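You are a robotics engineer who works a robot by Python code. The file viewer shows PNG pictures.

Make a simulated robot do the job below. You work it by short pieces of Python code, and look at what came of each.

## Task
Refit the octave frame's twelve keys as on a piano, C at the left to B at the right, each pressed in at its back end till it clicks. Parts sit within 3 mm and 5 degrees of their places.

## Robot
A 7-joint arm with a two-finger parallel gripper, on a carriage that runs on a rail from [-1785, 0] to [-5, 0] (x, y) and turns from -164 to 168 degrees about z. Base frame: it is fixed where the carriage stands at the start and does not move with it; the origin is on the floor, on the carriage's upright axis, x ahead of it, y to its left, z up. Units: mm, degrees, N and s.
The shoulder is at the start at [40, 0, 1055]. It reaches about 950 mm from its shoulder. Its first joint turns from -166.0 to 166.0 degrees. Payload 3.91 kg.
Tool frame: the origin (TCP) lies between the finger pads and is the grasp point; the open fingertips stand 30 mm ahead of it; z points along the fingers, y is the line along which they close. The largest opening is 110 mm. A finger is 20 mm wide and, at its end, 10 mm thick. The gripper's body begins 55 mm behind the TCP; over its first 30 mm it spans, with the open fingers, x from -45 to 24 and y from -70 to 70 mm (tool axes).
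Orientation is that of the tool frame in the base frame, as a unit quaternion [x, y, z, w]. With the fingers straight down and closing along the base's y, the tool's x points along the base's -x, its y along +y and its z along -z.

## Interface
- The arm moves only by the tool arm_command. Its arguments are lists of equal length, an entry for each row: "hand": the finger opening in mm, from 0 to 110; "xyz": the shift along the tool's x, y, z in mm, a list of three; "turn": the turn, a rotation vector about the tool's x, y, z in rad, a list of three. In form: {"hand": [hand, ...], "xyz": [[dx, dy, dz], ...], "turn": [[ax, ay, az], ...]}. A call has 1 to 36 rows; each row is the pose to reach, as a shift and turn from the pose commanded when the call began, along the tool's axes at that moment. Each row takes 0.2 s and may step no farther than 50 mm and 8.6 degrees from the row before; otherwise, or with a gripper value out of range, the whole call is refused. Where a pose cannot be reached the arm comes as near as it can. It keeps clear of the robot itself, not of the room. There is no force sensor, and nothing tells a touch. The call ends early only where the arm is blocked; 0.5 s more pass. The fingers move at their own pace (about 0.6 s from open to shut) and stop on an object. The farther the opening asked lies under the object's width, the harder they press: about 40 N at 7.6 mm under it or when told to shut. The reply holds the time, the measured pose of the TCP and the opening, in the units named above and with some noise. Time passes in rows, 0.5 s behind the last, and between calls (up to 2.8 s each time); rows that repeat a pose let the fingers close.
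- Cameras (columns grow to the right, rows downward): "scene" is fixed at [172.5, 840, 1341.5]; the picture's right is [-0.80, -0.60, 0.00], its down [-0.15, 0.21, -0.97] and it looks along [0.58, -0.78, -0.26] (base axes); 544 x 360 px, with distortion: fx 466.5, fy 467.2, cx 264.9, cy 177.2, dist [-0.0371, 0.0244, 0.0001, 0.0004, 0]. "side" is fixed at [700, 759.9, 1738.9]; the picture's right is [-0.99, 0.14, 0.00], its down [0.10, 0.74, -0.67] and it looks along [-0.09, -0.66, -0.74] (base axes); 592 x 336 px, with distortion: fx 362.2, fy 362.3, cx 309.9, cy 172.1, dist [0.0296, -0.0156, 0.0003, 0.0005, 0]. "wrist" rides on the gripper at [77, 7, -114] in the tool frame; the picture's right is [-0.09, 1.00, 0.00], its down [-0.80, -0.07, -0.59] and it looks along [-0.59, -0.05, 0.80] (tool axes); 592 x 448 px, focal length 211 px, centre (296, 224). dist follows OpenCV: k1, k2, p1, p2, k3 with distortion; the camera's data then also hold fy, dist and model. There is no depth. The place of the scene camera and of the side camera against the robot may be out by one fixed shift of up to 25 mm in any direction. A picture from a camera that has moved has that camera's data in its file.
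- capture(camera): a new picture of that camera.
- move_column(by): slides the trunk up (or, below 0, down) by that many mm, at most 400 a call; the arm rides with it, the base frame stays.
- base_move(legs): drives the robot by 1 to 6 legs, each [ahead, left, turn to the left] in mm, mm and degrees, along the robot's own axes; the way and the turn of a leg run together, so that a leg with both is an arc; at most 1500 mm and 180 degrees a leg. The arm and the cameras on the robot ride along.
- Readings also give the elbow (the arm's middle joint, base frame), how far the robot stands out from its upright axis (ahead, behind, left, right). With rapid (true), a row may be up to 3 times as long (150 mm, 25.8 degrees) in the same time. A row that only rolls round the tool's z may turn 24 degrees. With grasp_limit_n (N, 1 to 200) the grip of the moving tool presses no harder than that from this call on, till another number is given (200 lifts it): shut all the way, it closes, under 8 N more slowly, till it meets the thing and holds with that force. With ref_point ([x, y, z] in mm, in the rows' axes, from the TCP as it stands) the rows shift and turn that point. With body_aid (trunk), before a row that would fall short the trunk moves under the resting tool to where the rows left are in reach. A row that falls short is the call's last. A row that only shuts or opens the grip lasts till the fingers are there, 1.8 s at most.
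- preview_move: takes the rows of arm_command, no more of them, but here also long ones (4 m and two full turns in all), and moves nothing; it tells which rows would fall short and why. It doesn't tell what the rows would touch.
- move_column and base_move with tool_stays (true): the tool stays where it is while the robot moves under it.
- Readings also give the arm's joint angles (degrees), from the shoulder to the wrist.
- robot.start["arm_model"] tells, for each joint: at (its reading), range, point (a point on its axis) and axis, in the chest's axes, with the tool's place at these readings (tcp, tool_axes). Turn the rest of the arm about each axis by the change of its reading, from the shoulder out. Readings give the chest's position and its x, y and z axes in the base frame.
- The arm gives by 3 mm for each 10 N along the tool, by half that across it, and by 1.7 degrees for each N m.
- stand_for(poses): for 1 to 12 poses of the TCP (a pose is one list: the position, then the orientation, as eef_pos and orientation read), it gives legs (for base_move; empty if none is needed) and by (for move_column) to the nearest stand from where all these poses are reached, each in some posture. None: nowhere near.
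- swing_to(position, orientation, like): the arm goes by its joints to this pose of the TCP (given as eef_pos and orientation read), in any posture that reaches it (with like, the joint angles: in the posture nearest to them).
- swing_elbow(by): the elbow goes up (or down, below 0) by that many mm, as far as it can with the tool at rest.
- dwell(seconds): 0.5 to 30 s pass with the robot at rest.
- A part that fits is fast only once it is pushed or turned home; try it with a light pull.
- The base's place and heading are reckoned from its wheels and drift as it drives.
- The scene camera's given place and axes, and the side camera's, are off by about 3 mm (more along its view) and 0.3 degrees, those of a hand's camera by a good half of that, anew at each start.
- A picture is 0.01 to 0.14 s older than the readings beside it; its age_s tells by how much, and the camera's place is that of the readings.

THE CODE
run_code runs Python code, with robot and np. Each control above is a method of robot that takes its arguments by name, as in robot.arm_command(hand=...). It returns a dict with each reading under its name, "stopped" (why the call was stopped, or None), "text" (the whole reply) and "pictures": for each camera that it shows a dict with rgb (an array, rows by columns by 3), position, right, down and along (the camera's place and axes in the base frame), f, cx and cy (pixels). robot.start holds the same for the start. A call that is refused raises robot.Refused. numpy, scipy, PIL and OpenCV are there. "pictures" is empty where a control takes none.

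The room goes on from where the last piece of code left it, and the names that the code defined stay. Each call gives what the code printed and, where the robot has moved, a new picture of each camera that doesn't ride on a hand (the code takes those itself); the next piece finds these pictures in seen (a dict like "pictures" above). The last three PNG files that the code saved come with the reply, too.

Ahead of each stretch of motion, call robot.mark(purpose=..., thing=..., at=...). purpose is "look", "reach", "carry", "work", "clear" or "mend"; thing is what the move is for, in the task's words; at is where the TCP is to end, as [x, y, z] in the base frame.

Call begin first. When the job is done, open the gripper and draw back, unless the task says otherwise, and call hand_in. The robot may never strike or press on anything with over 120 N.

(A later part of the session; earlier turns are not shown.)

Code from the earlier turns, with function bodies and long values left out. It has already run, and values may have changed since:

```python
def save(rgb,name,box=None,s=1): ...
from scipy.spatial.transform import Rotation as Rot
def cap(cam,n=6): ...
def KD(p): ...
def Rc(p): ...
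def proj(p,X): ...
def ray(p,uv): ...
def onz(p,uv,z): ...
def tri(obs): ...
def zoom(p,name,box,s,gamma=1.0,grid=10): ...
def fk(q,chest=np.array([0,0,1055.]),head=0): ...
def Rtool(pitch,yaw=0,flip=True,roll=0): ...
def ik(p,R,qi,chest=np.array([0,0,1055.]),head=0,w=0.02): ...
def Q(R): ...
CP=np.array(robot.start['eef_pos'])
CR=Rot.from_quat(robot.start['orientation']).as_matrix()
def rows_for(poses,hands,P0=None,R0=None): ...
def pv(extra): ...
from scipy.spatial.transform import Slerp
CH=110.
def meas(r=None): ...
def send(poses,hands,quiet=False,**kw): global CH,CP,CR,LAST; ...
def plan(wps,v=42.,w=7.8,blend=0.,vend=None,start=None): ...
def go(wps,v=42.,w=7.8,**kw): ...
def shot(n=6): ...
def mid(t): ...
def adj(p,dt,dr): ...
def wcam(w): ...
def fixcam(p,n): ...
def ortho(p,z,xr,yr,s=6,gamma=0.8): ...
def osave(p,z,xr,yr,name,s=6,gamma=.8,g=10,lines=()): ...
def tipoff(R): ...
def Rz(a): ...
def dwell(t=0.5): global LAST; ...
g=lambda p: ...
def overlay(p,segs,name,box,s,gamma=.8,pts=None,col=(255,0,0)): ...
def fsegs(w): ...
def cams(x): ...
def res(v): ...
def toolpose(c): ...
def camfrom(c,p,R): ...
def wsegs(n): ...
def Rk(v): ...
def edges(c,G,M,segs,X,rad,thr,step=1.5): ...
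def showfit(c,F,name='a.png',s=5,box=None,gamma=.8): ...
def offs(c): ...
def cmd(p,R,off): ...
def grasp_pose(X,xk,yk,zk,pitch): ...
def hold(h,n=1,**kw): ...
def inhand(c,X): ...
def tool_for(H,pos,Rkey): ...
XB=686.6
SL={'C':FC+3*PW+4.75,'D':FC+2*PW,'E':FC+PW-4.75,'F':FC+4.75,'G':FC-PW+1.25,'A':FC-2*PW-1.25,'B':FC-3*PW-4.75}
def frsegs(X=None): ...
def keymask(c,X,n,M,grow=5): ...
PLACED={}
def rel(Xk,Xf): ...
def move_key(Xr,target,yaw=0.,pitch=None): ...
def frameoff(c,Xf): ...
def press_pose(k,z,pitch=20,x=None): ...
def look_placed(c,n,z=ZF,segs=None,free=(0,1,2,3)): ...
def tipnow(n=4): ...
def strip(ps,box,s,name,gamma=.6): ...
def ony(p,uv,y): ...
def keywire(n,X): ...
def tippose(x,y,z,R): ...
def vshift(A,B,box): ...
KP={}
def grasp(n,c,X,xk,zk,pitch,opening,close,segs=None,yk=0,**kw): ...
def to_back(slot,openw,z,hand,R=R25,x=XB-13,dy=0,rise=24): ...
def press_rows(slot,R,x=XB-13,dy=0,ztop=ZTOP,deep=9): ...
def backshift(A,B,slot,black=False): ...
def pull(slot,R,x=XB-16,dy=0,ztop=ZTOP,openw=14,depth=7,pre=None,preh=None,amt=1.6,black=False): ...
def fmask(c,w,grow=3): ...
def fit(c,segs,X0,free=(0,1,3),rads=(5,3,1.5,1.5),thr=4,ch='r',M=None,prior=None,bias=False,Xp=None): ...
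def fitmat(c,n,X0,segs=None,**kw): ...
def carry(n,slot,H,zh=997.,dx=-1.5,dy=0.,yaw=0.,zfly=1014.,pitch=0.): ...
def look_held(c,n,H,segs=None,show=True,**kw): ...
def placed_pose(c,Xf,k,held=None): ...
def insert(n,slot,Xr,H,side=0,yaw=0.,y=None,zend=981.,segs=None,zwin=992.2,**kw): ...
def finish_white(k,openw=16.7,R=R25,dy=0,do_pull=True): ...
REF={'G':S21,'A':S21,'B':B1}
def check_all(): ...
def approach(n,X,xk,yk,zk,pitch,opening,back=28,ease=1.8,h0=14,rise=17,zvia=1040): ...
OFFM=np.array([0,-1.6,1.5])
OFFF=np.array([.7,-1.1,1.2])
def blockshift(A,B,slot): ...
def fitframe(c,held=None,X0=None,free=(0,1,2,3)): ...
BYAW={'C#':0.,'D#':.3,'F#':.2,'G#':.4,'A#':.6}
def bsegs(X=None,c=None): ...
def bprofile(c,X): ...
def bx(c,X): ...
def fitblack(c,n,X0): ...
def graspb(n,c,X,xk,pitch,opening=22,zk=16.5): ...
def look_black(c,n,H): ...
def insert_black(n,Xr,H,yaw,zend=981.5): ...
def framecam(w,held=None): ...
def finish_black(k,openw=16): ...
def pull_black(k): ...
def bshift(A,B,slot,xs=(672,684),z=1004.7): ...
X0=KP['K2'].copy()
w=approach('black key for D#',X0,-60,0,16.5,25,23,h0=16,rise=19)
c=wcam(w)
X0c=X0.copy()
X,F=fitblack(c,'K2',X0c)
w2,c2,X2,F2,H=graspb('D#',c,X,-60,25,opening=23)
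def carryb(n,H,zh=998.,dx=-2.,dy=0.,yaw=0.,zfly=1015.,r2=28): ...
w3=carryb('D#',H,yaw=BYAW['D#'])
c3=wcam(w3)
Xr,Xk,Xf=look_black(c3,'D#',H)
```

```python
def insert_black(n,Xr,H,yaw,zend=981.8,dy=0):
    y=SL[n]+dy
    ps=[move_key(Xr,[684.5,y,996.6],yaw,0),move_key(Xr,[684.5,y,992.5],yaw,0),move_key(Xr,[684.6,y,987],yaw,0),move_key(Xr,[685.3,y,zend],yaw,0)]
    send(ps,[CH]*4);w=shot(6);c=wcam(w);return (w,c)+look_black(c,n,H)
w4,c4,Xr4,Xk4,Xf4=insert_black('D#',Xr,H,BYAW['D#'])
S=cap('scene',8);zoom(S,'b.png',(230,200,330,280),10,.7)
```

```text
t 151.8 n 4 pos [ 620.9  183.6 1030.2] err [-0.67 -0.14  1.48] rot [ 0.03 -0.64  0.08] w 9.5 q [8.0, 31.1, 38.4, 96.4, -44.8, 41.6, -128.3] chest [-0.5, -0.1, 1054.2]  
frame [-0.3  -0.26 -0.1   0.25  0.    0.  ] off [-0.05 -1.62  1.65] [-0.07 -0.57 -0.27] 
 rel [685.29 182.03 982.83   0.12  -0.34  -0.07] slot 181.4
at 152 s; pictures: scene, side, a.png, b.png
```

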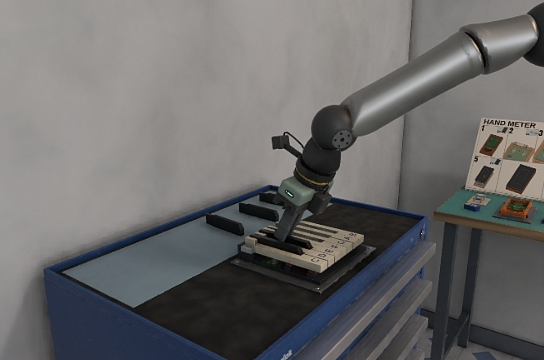

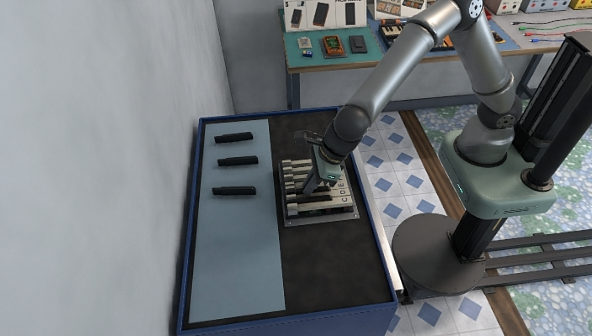

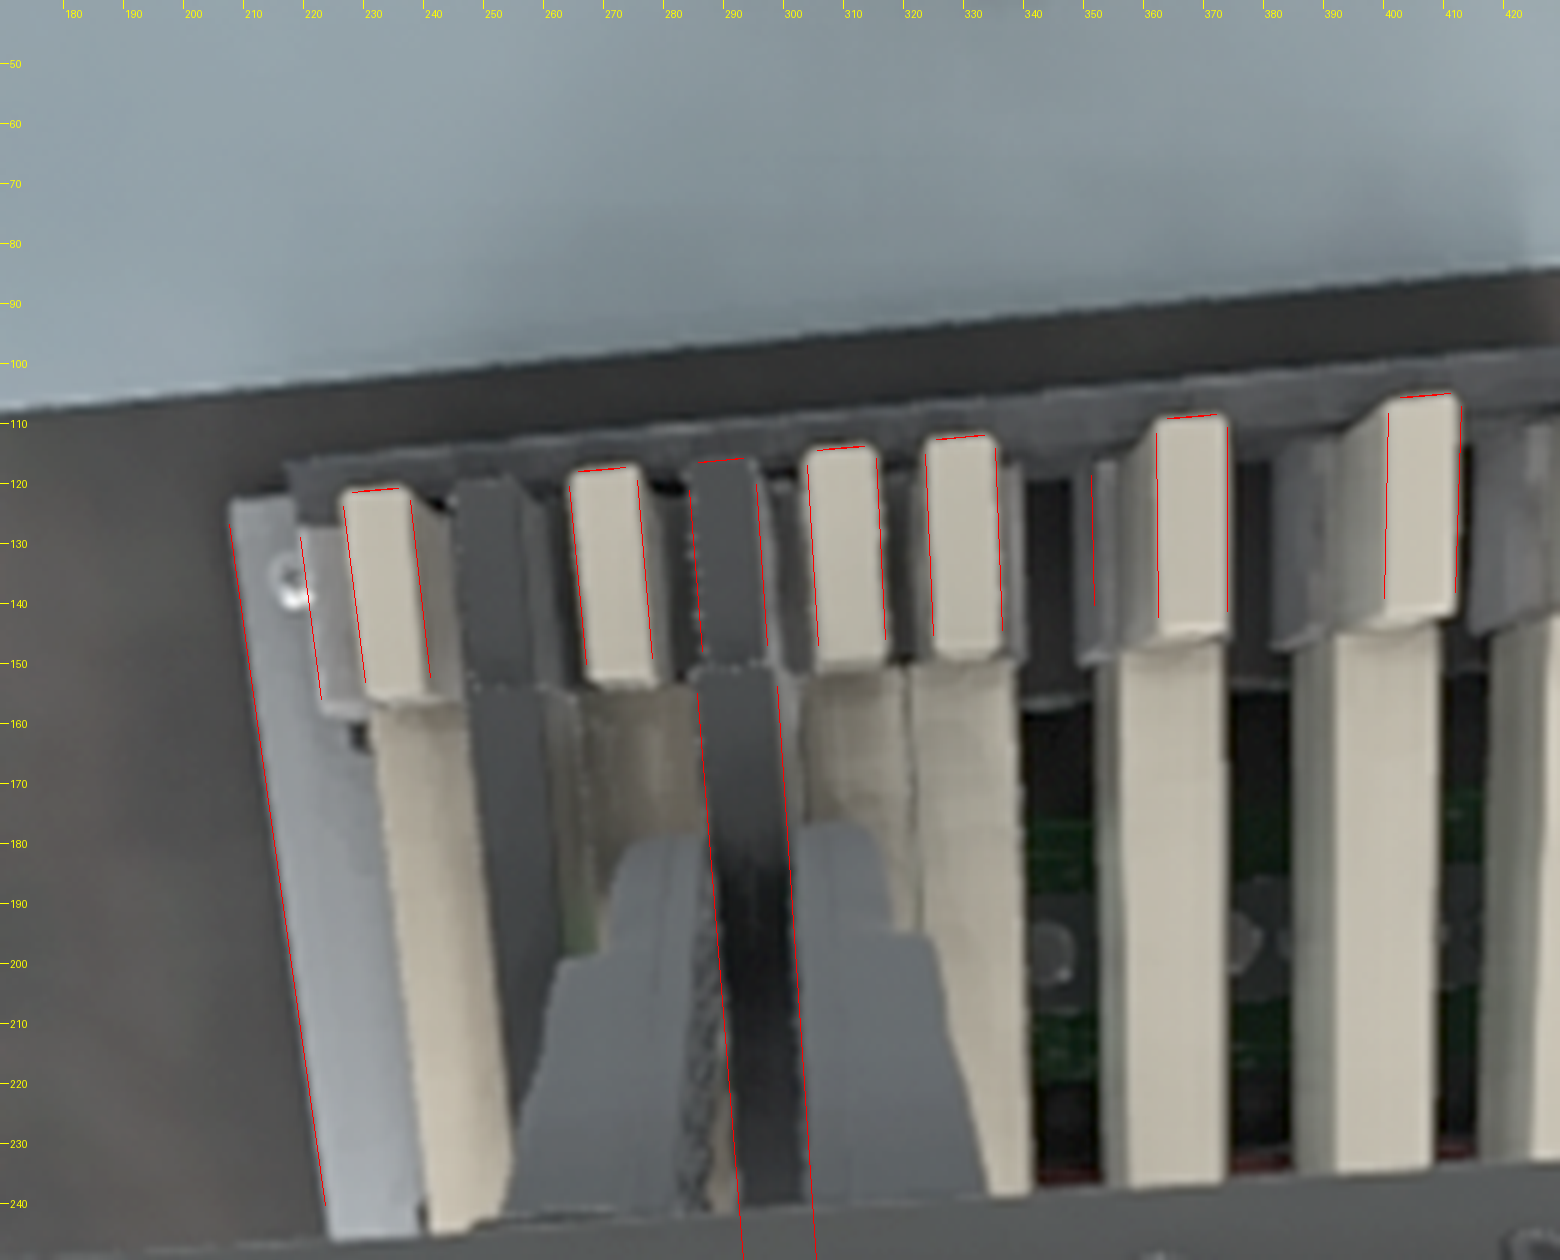

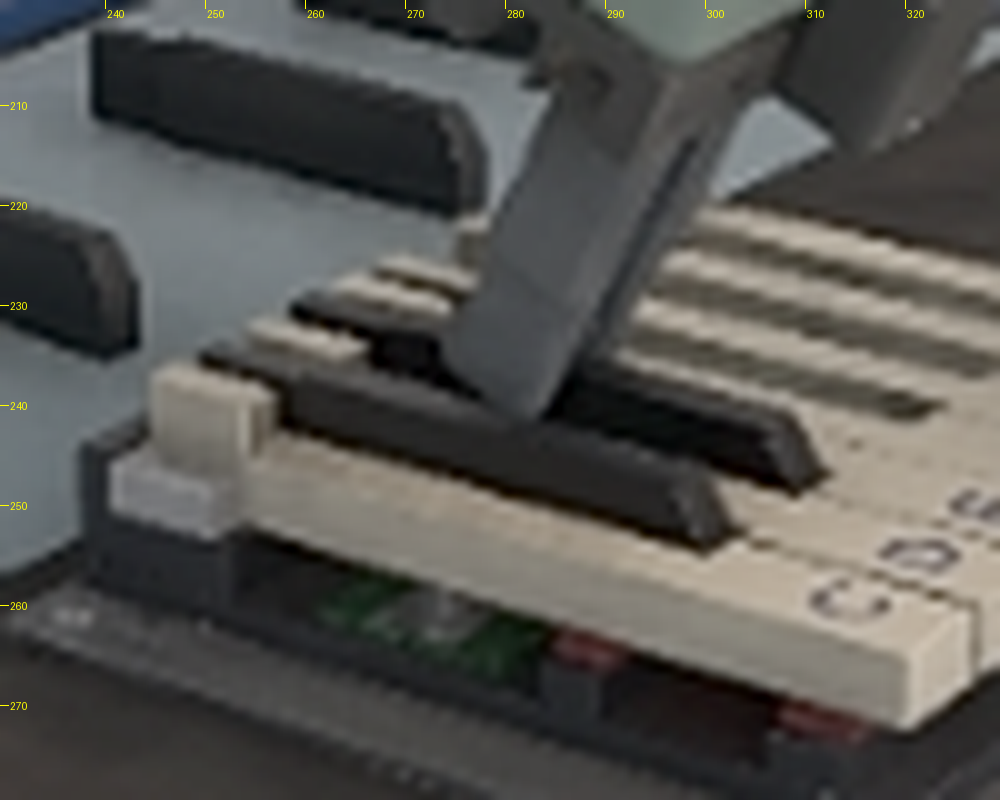

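```python
A,B=finish_black('D#');REF['D#']=B
w=shot(8);zoom(w,'a.png',(200,60,420,260),5,.6)
zoom(B,'c.png',(230,200,330,280),10,.7)
print(bshift(A,B,'D#',(678,686)),bshift(A,B,'D#',(585,605),1006))
```

```text
[([626.5, 182.5, 998.5], 16), ([626.5, 182.5, 1012.0], 16.0), ([648.2, 181.4, 1017.0], 0.4), ([658.5, 181.4, 1013.0], 0.0)]
t 154.6 n 10 pos [ 654.7  182.1 1041.7] err [ 1.12 -0.5   1.48] rot [-0.02 -0.18  0.11] w 0.3 q [7.3, 35.0, 38.6, 88.2, -43.7, 46.0, -132.1] chest [-0.1, -0.1, 1054.1]  
drop px -1.49
0.27 0.04
at 155 s; pictures: scene, side, a.png, c.png
```

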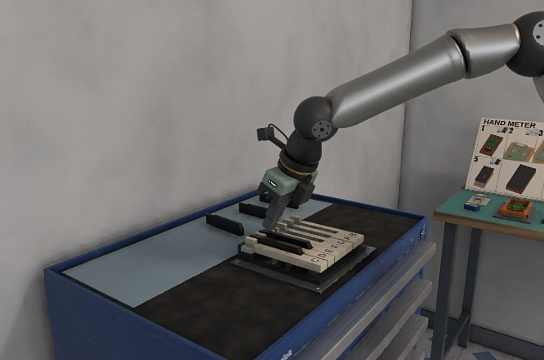

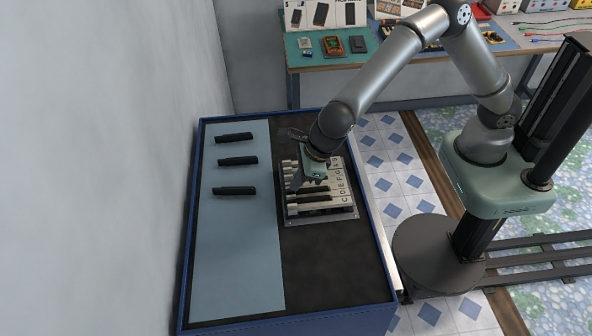

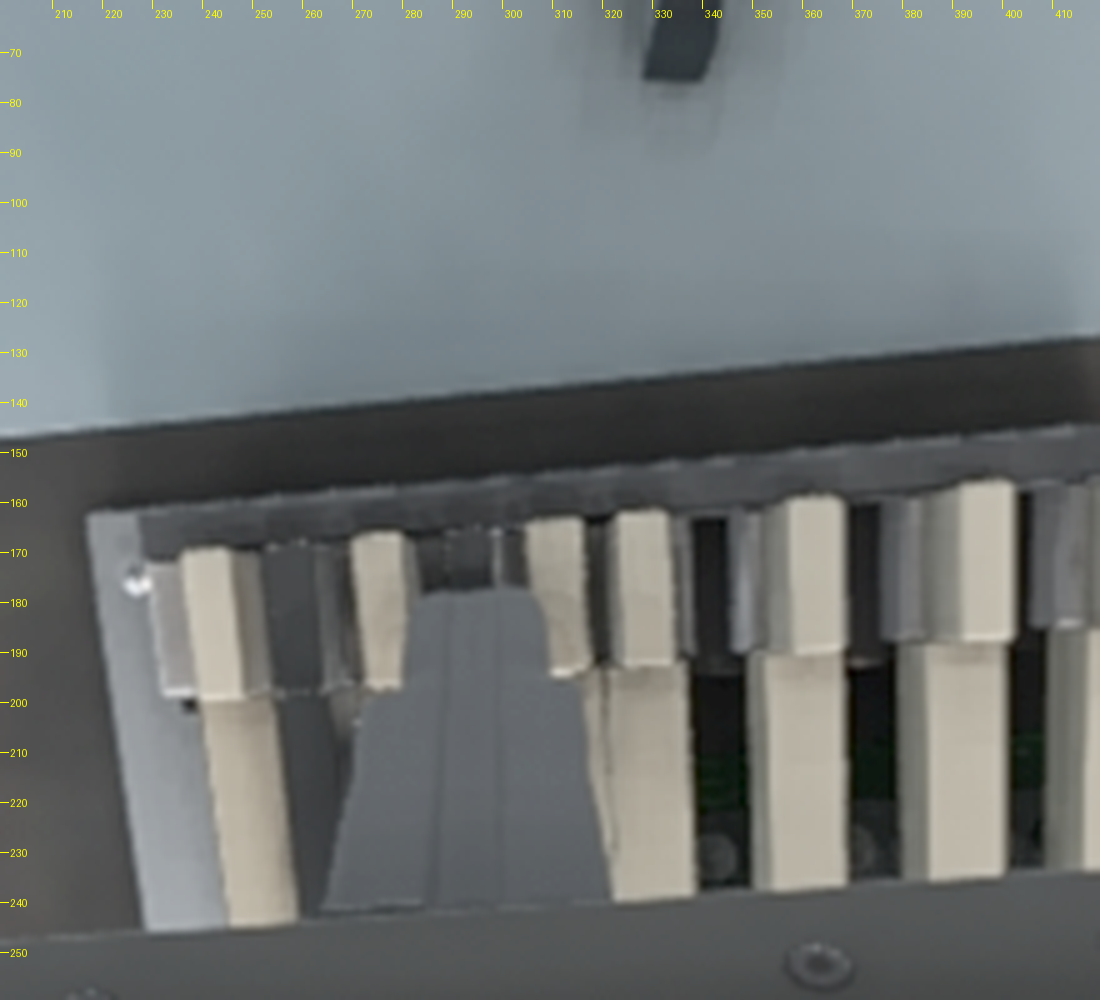

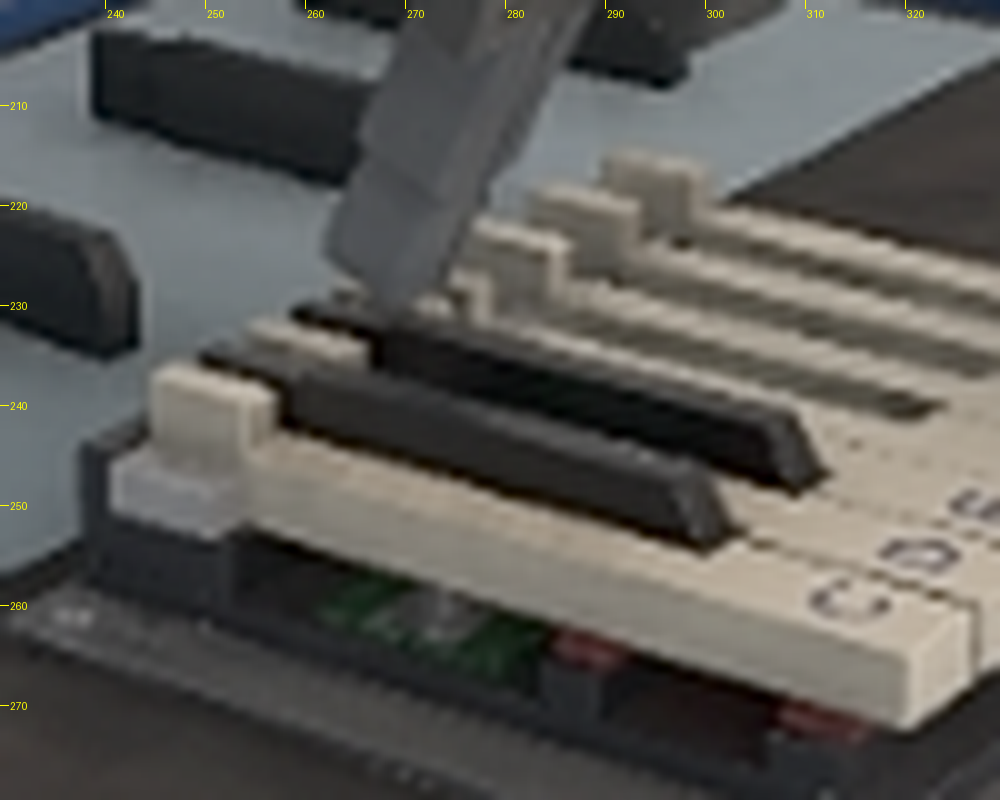

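```python
PA,PB=pull_black('D#')
print(bshift(PA,PB,'D#',(678,686)),bshift(PA,PB,'D#',(585,610),1006),'vs pressed',bshift(B,PB,'D#',(680,687)))
w=shot(8);zoom(w,'a.png',(200,60,420,260),5,.6)
```

```text
t 156.5 n 4 pos [ 636.8  181.5 1030.7] err [-0.28 -1.1   1.98] rot [ 0.09 -0.18  0.14] w 10.4 q [7.4, 33.3, 38.0, 92.9, -44.4, 43.2, -129.5] chest [-0.4, -0.1, 1054.2]  
PULL D# hand rose 0.1 of 1.6 key shift px -0.04 w 10.4
0.0 -0.01 vs pressed 0.05
at 157 s; pictures: scene, side, a.png
```

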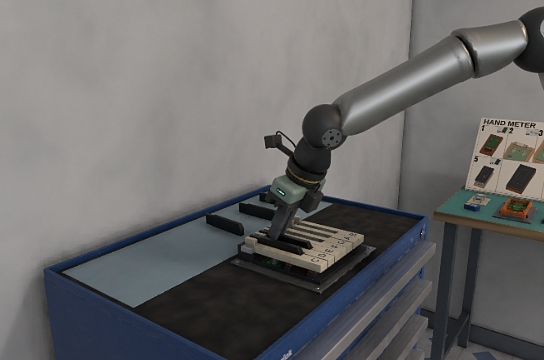

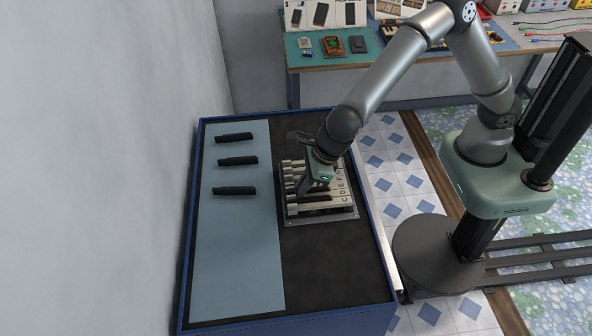

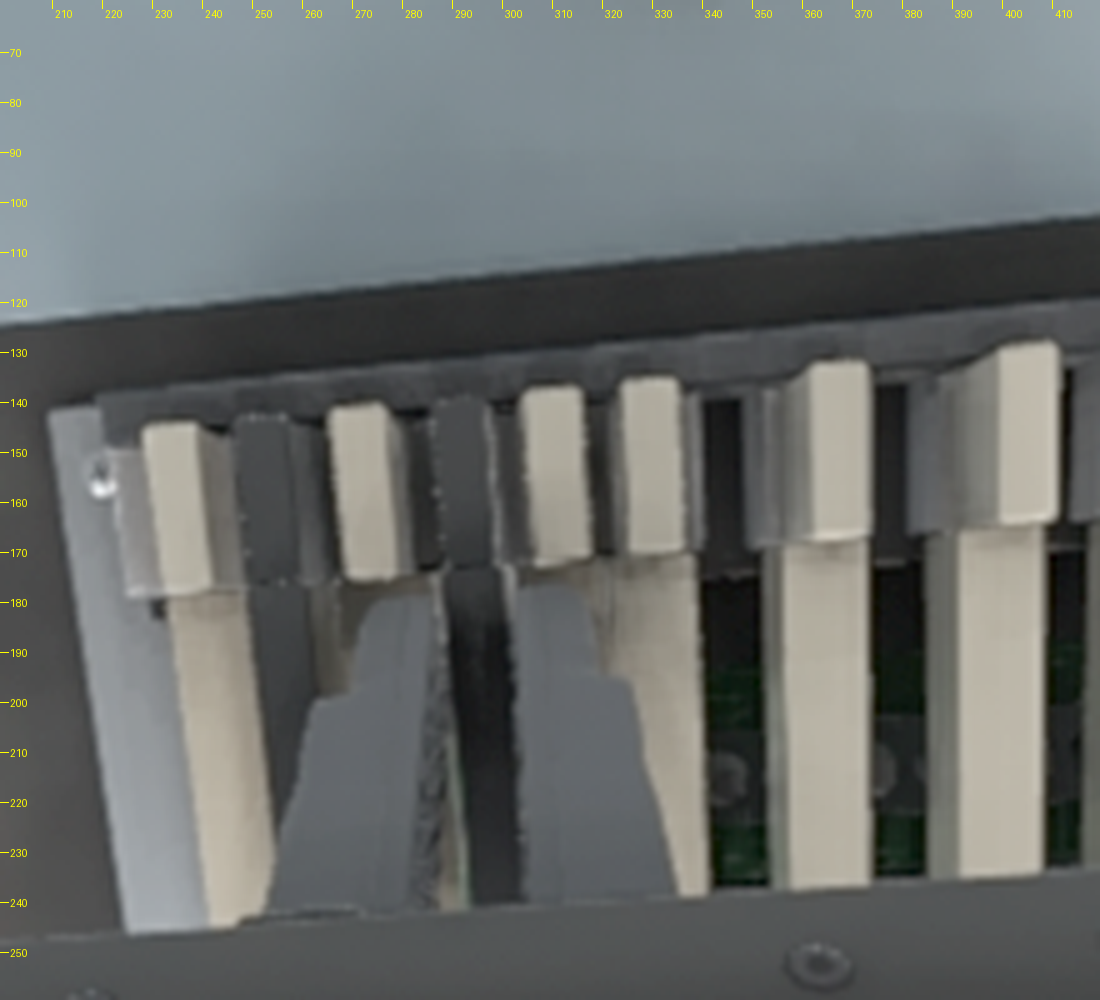

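```python
PLACED['D#']=np.array([685.5,181.7,981,0,0,0])
X0=KP['K3'].copy()
w=approach('black key for F#',X0,-60,0,16.5,25,23,h0=16,rise=19)
if w is not None:
    c=wcam(w);X0c=X0.copy();X0c[:3]+=offs(c)[0]-OFFM
    X,F=fitblack(c,'K3',X0c)
    showfit(c,F,'a.png',box=(200,40,400,260),gamma=.6)
    print(offs(c)[0]);Sx=check_all();print('D# block',bshift(REF['D#'],Sx,'D#',(680,687)),'C# block',bshift(REF['C#'],Sx,'C#',(680,687)));zoom(Sx,'c.png',(230,200,330,280),10,.7)
```

```text
t 159.7 n 11 pos [ 803.8  135.4 1033.8] err [ 0.69 -1.86  2.51] rot [ 0.07  0.01 -0.02] w 22.3 q [1.0, 58.0, 35.5, 45.3, -43.2, 61.8, -146.7] chest [-0.4, -0.1, 1054.2]  
  back edge -1.4 40.5 glint -1.7 2.8
K3 [876.22 127.6  961.62  -5.93   0.     0.  ] -0.35 {0: (0.04, 51), 1: (-0.13, 12), 2: (0.07, 51), 3: (-0.21, 12)}
[-0.44 -2.85  3.32]
vs pressed {'G': -0.09, 'A': -0.0, 'B': -0.01, 'F': -0.65, 'D': -1.07, 'E': -1.58, 'C': 0.33, 'C#': 1.81, 'D#': 0.18}
D# block 0.08 C# block -0.05
at 160 s; pictures: scene, side, a.png, c.png
```

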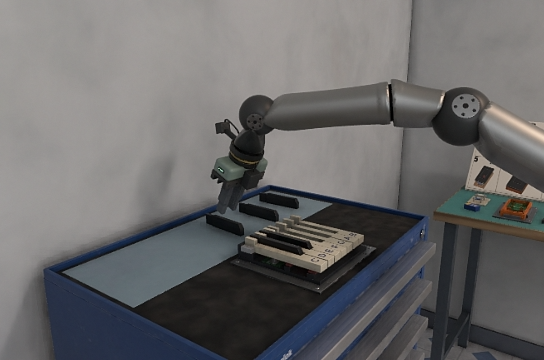

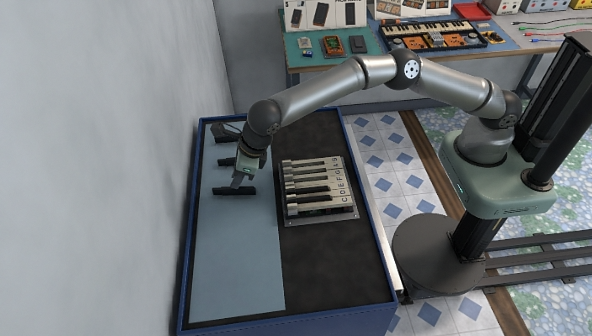

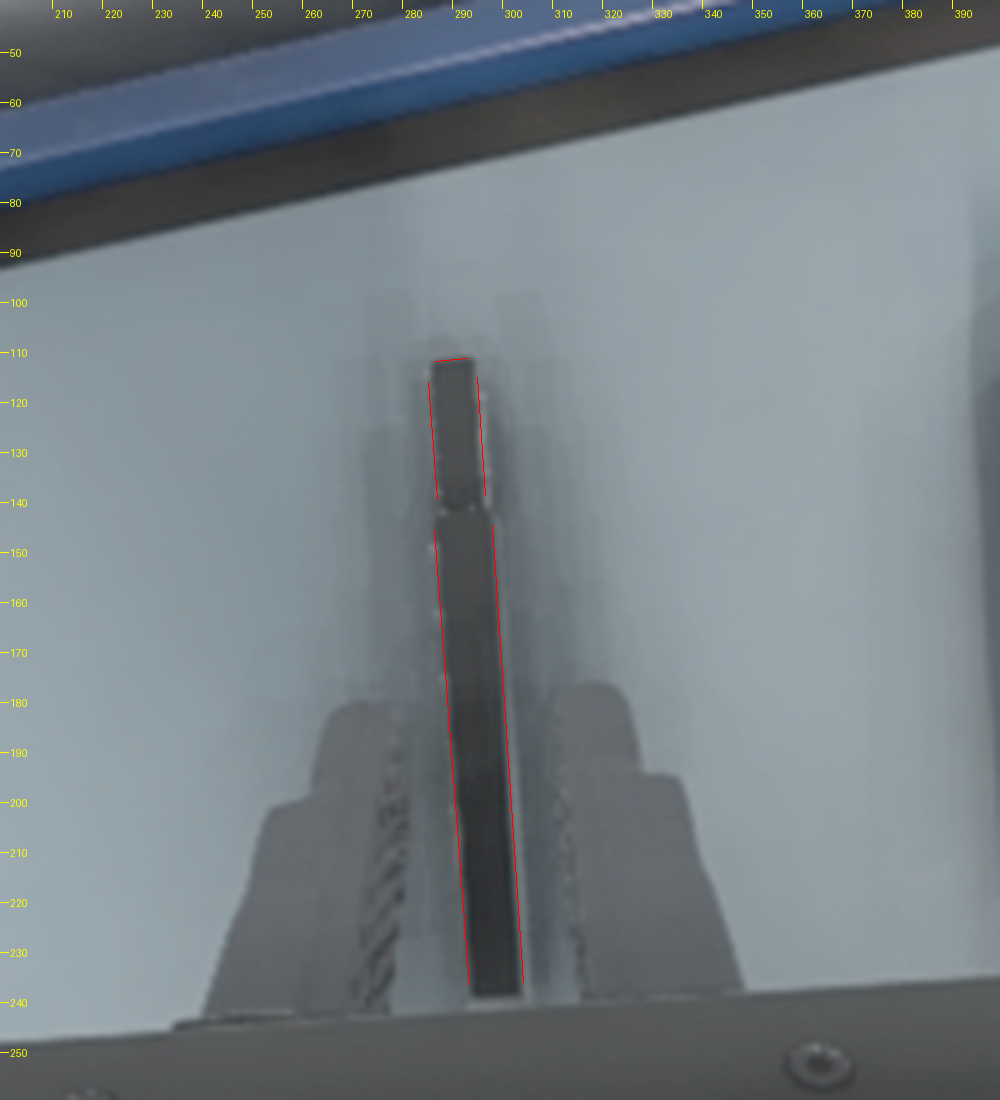

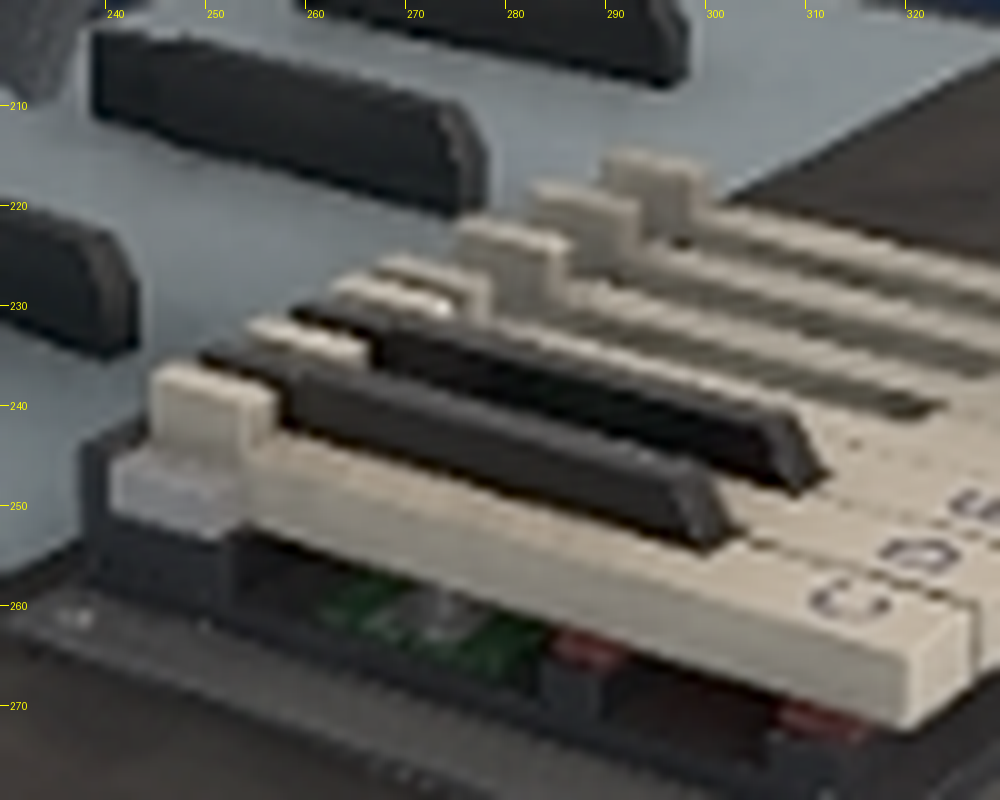

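```python
S_afterD=Sx
w2,c2,X2,F2,H=graspb('F#',c,X,-60,25,opening=23)
showfit(c2,F2,'a.png',box=(200,40,400,260),gamma=.6);print(H[0])
```

```text
lateral fix [-1.06  1.02 -0.54]
t 161.2 n 5 pos [ 814.3  136.  1008.9] err [ 0.92 -1.01  2.68] rot [ 0.18 -0.08  0.06] w 9.7 q [0.0, 61.2, 34.7, 42.6, -43.6, 60.9, -146.7] chest [-0.4, -0.1, 1054.2]  
  back edge 0.3 43.5 glint -0.1 3.8
F# [878.02 127.91 960.9   -5.86   0.     0.  ] -0.36 {0: (0.13, 21), 1: (-0.12, 12), 2: (0.12, 10), 3: (-0.15, 8)}
tip in key frame [-60.15   0.6   16.5 ] yaw in hand -0.030229380325937683
[37.53  0.57 70.38]
at 161 s; pictures: scene, side, a.png
```

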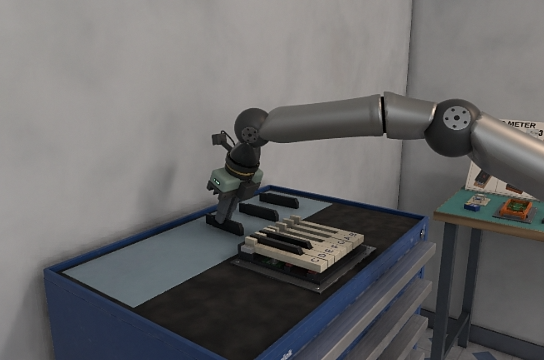

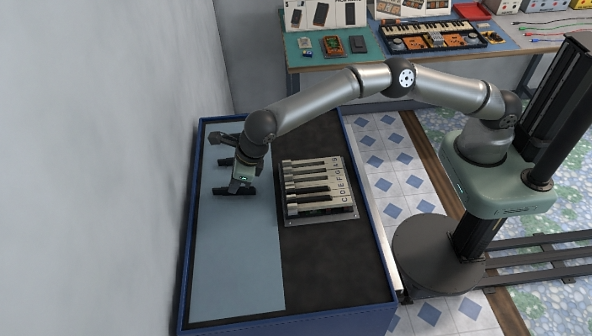

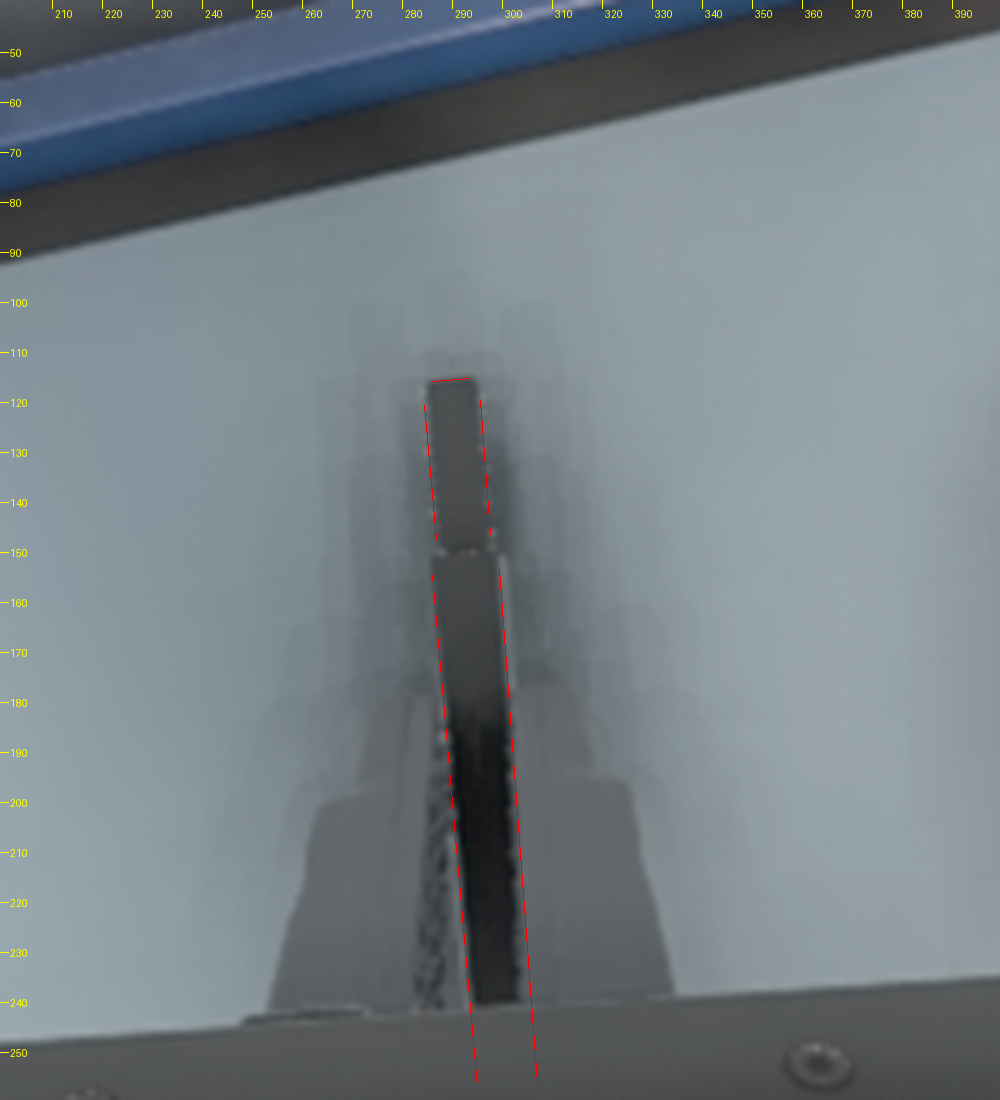

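```python
w3=carryb('F#',H,yaw=BYAW['F#'],dy=.4,r2=45)
c3=wcam(w3);Xr,Xk,Xf=look_black(c3,'F#',H)
```

```text
t 163.5 n 9 pos [ 619.9  140.9 1045.9] err [-0.23 -1.56  1.18] rot [-0.   -0.06 -0.28] w 9.6 q [14.8, 28.8, 41.1, 97.9, -41.5, 41.8, -133.8] chest [0.5, 1.4, 1054.7]  
frame [ 0.8  -0.86 -0.31  0.17  0.    0.  ] off [-0.09 -1.42  1.47] [-0.   -0.12 -0.27] 
 rel [683.9  140.37 998.4   -0.07  -0.12  -0.  ] slot 140.6
at 163 s; pictures: scene, side, a.png
```

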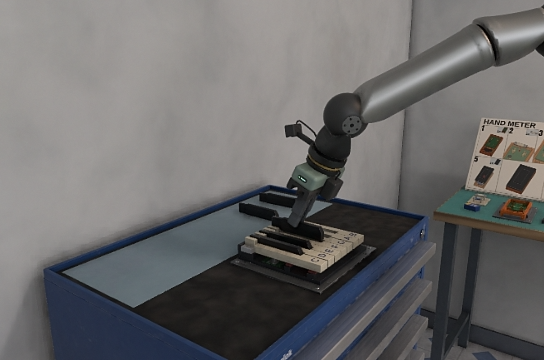

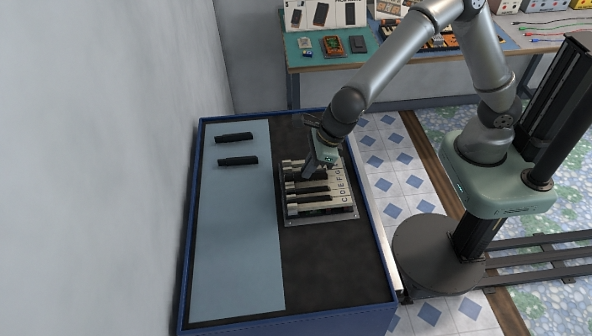

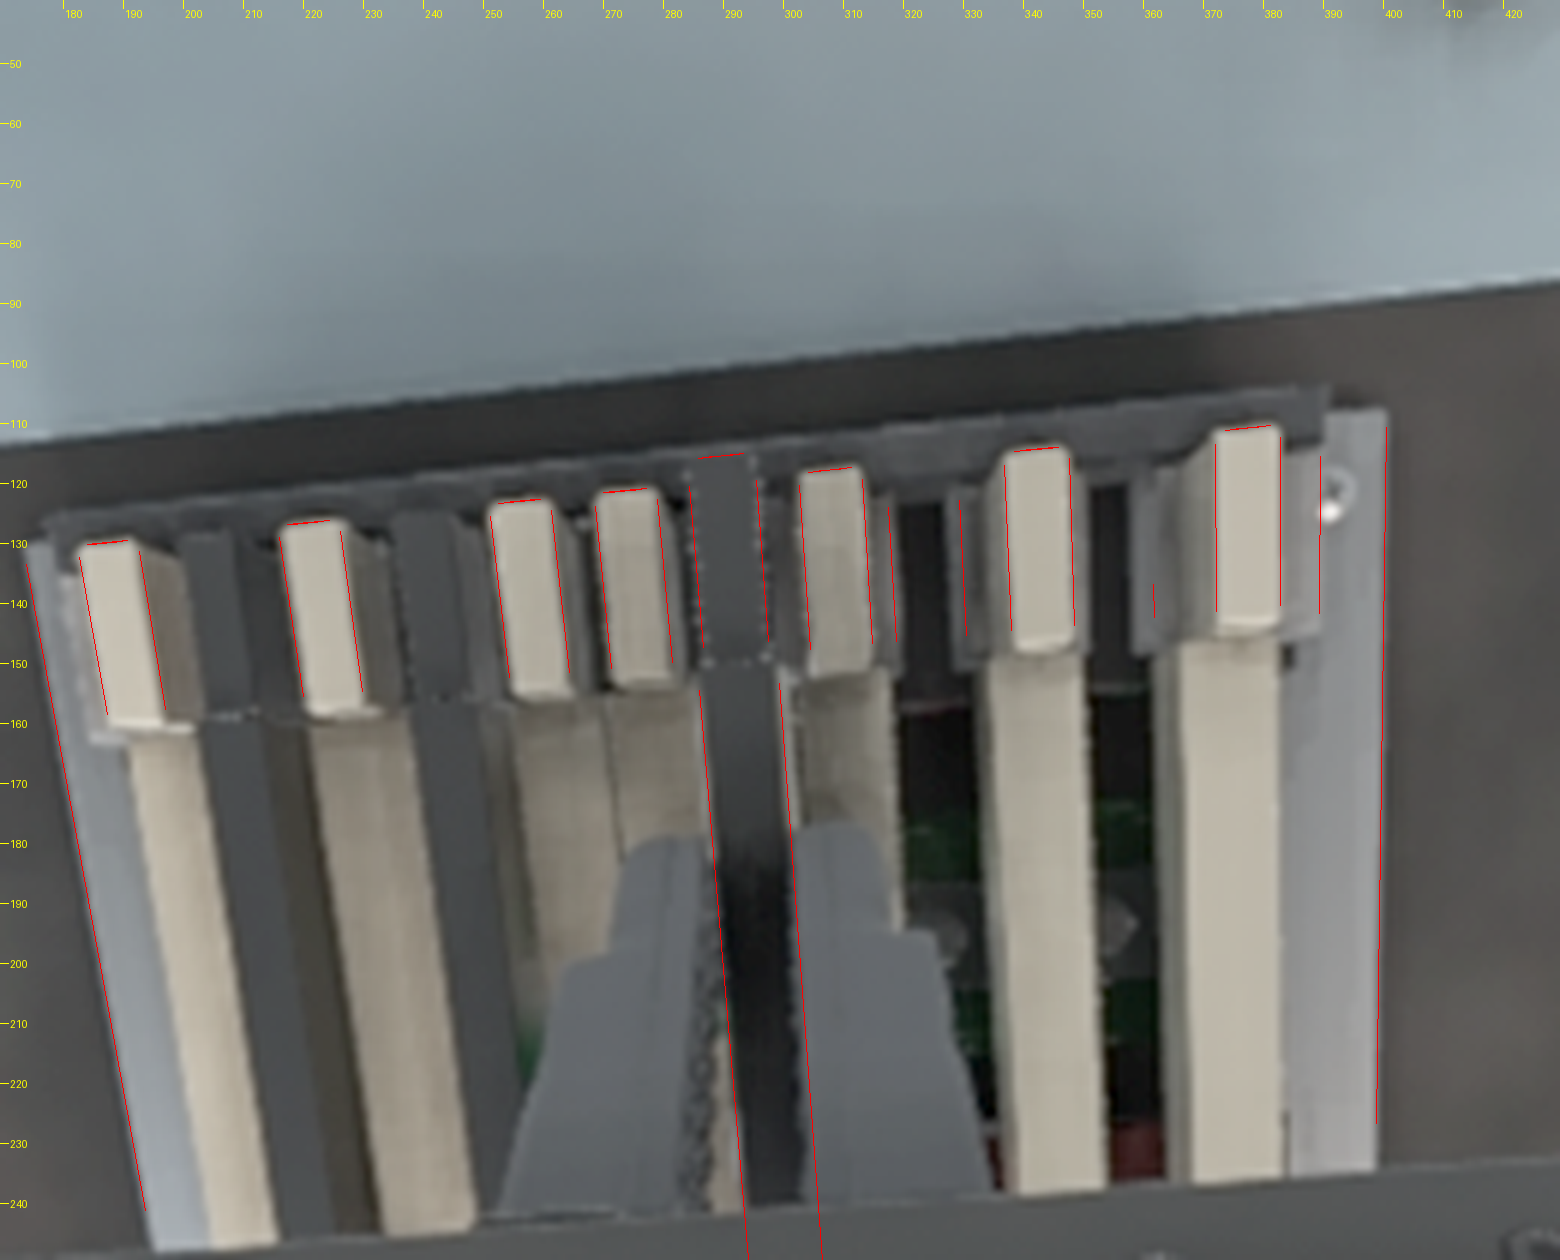

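```python
w4,c4,Xr4,Xk4,Xf4=insert_black('F#',Xr,H,BYAW['F#'])
S=cap('scene',8);zoom(S,'b.png',(240,195,340,275),10,.7)
```

```text
t 164.6 n 4 pos [ 621.4  140.3 1031. ] err [-0.21 -2.09  2.76] rot [-0.08 -0.07 -0.21] w 9.6 q [13.9, 30.0, 39.9, 98.7, -43.1, 40.1, -132.7] chest [0.2, 1.3, 1054.7]  
frame [-0.4  -0.02 -0.09  0.15  0.    0.  ] off [-0.17 -1.67  2.52] [-0.14 -0.21 -0.18] 
 rel [685.29 140.34 982.95   0.29  -0.09  -0.14] slot 140.6
at 165 s; pictures: scene, side, a.png, b.png
```

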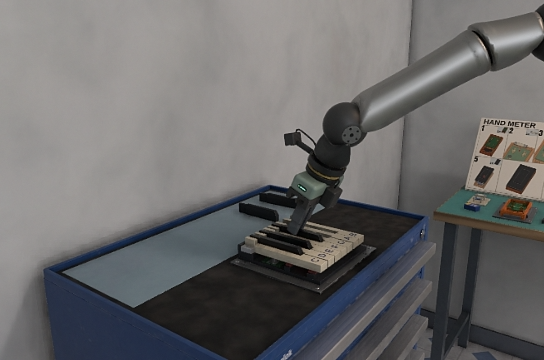

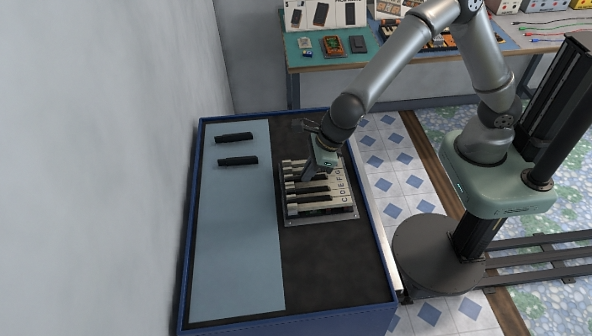

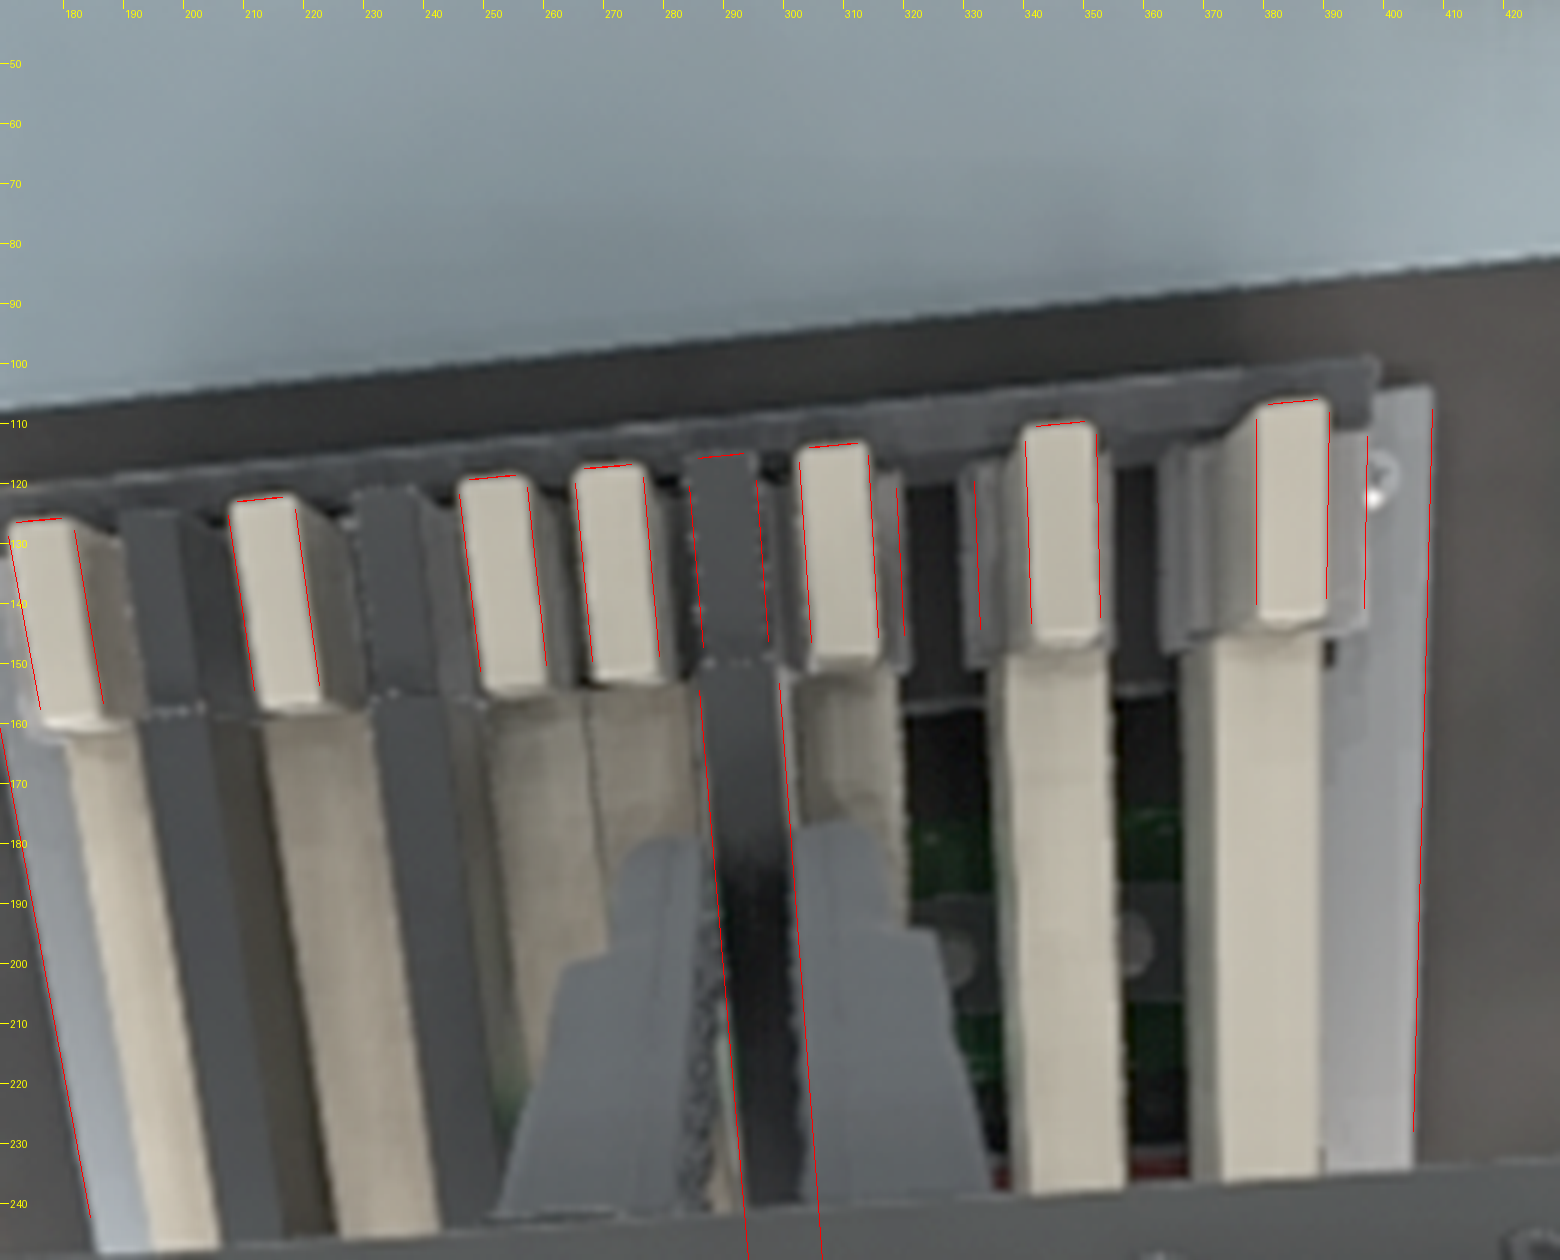

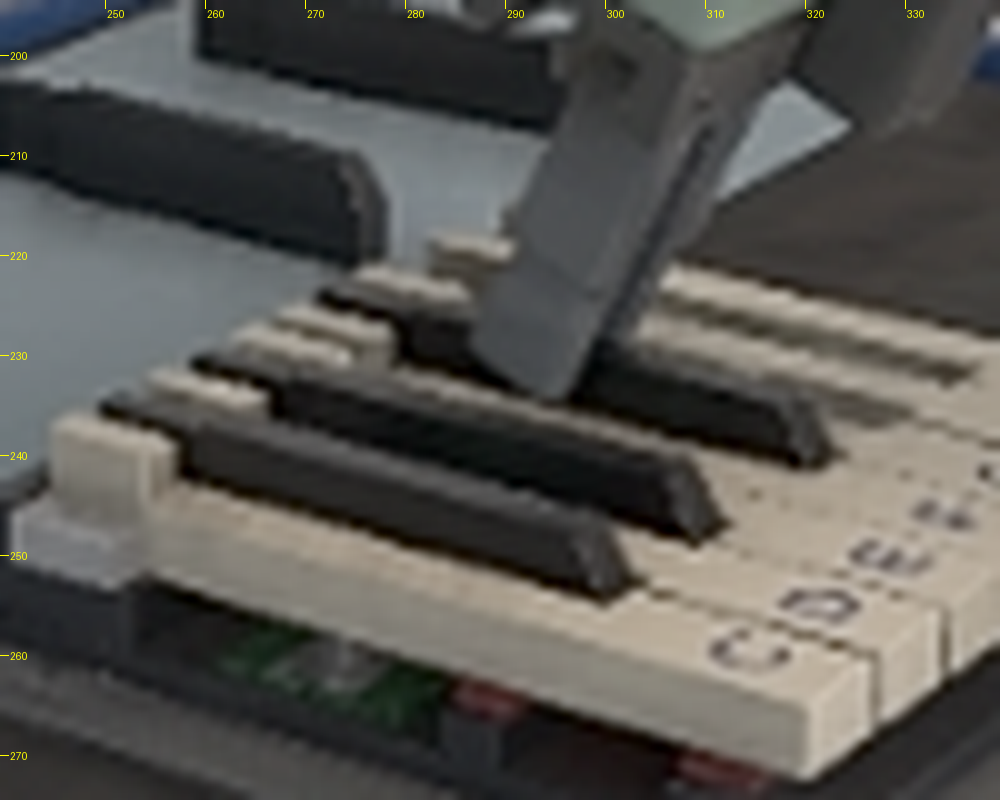

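```python
A,B=finish_black('F#');REF['F#']=B
w=shot(8);zoom(w,'a.png',(200,60,420,260),5,.6)
zoom(B,'c.png',(240,195,340,275),10,.7)
print(bshift(A,B,'F#',(680,687)),bshift(A,B,'F#',(585,605),1006))
```

```text
[([626.5, 141.2, 998.0], 16), ([626.5, 141.2, 1011.6], 16.0), ([648.2, 140.6, 1017.0], 0.4), ([658.5, 140.6, 1013.0], 0.0)]
t 167.3 n 10 pos [ 654.6  140.1 1042.7] err [ 1.02 -1.7   2.48] rot [-0.06 -0.07 -0.25] w 0.2 q [12.9, 33.6, 39.8, 91.1, -42.6, 44.2, -135.6] chest [0.5, 1.4, 1054.5]  
drop px -1.58
0.06 0.07
at 167 s; pictures: scene, side, a.png, c.png
```

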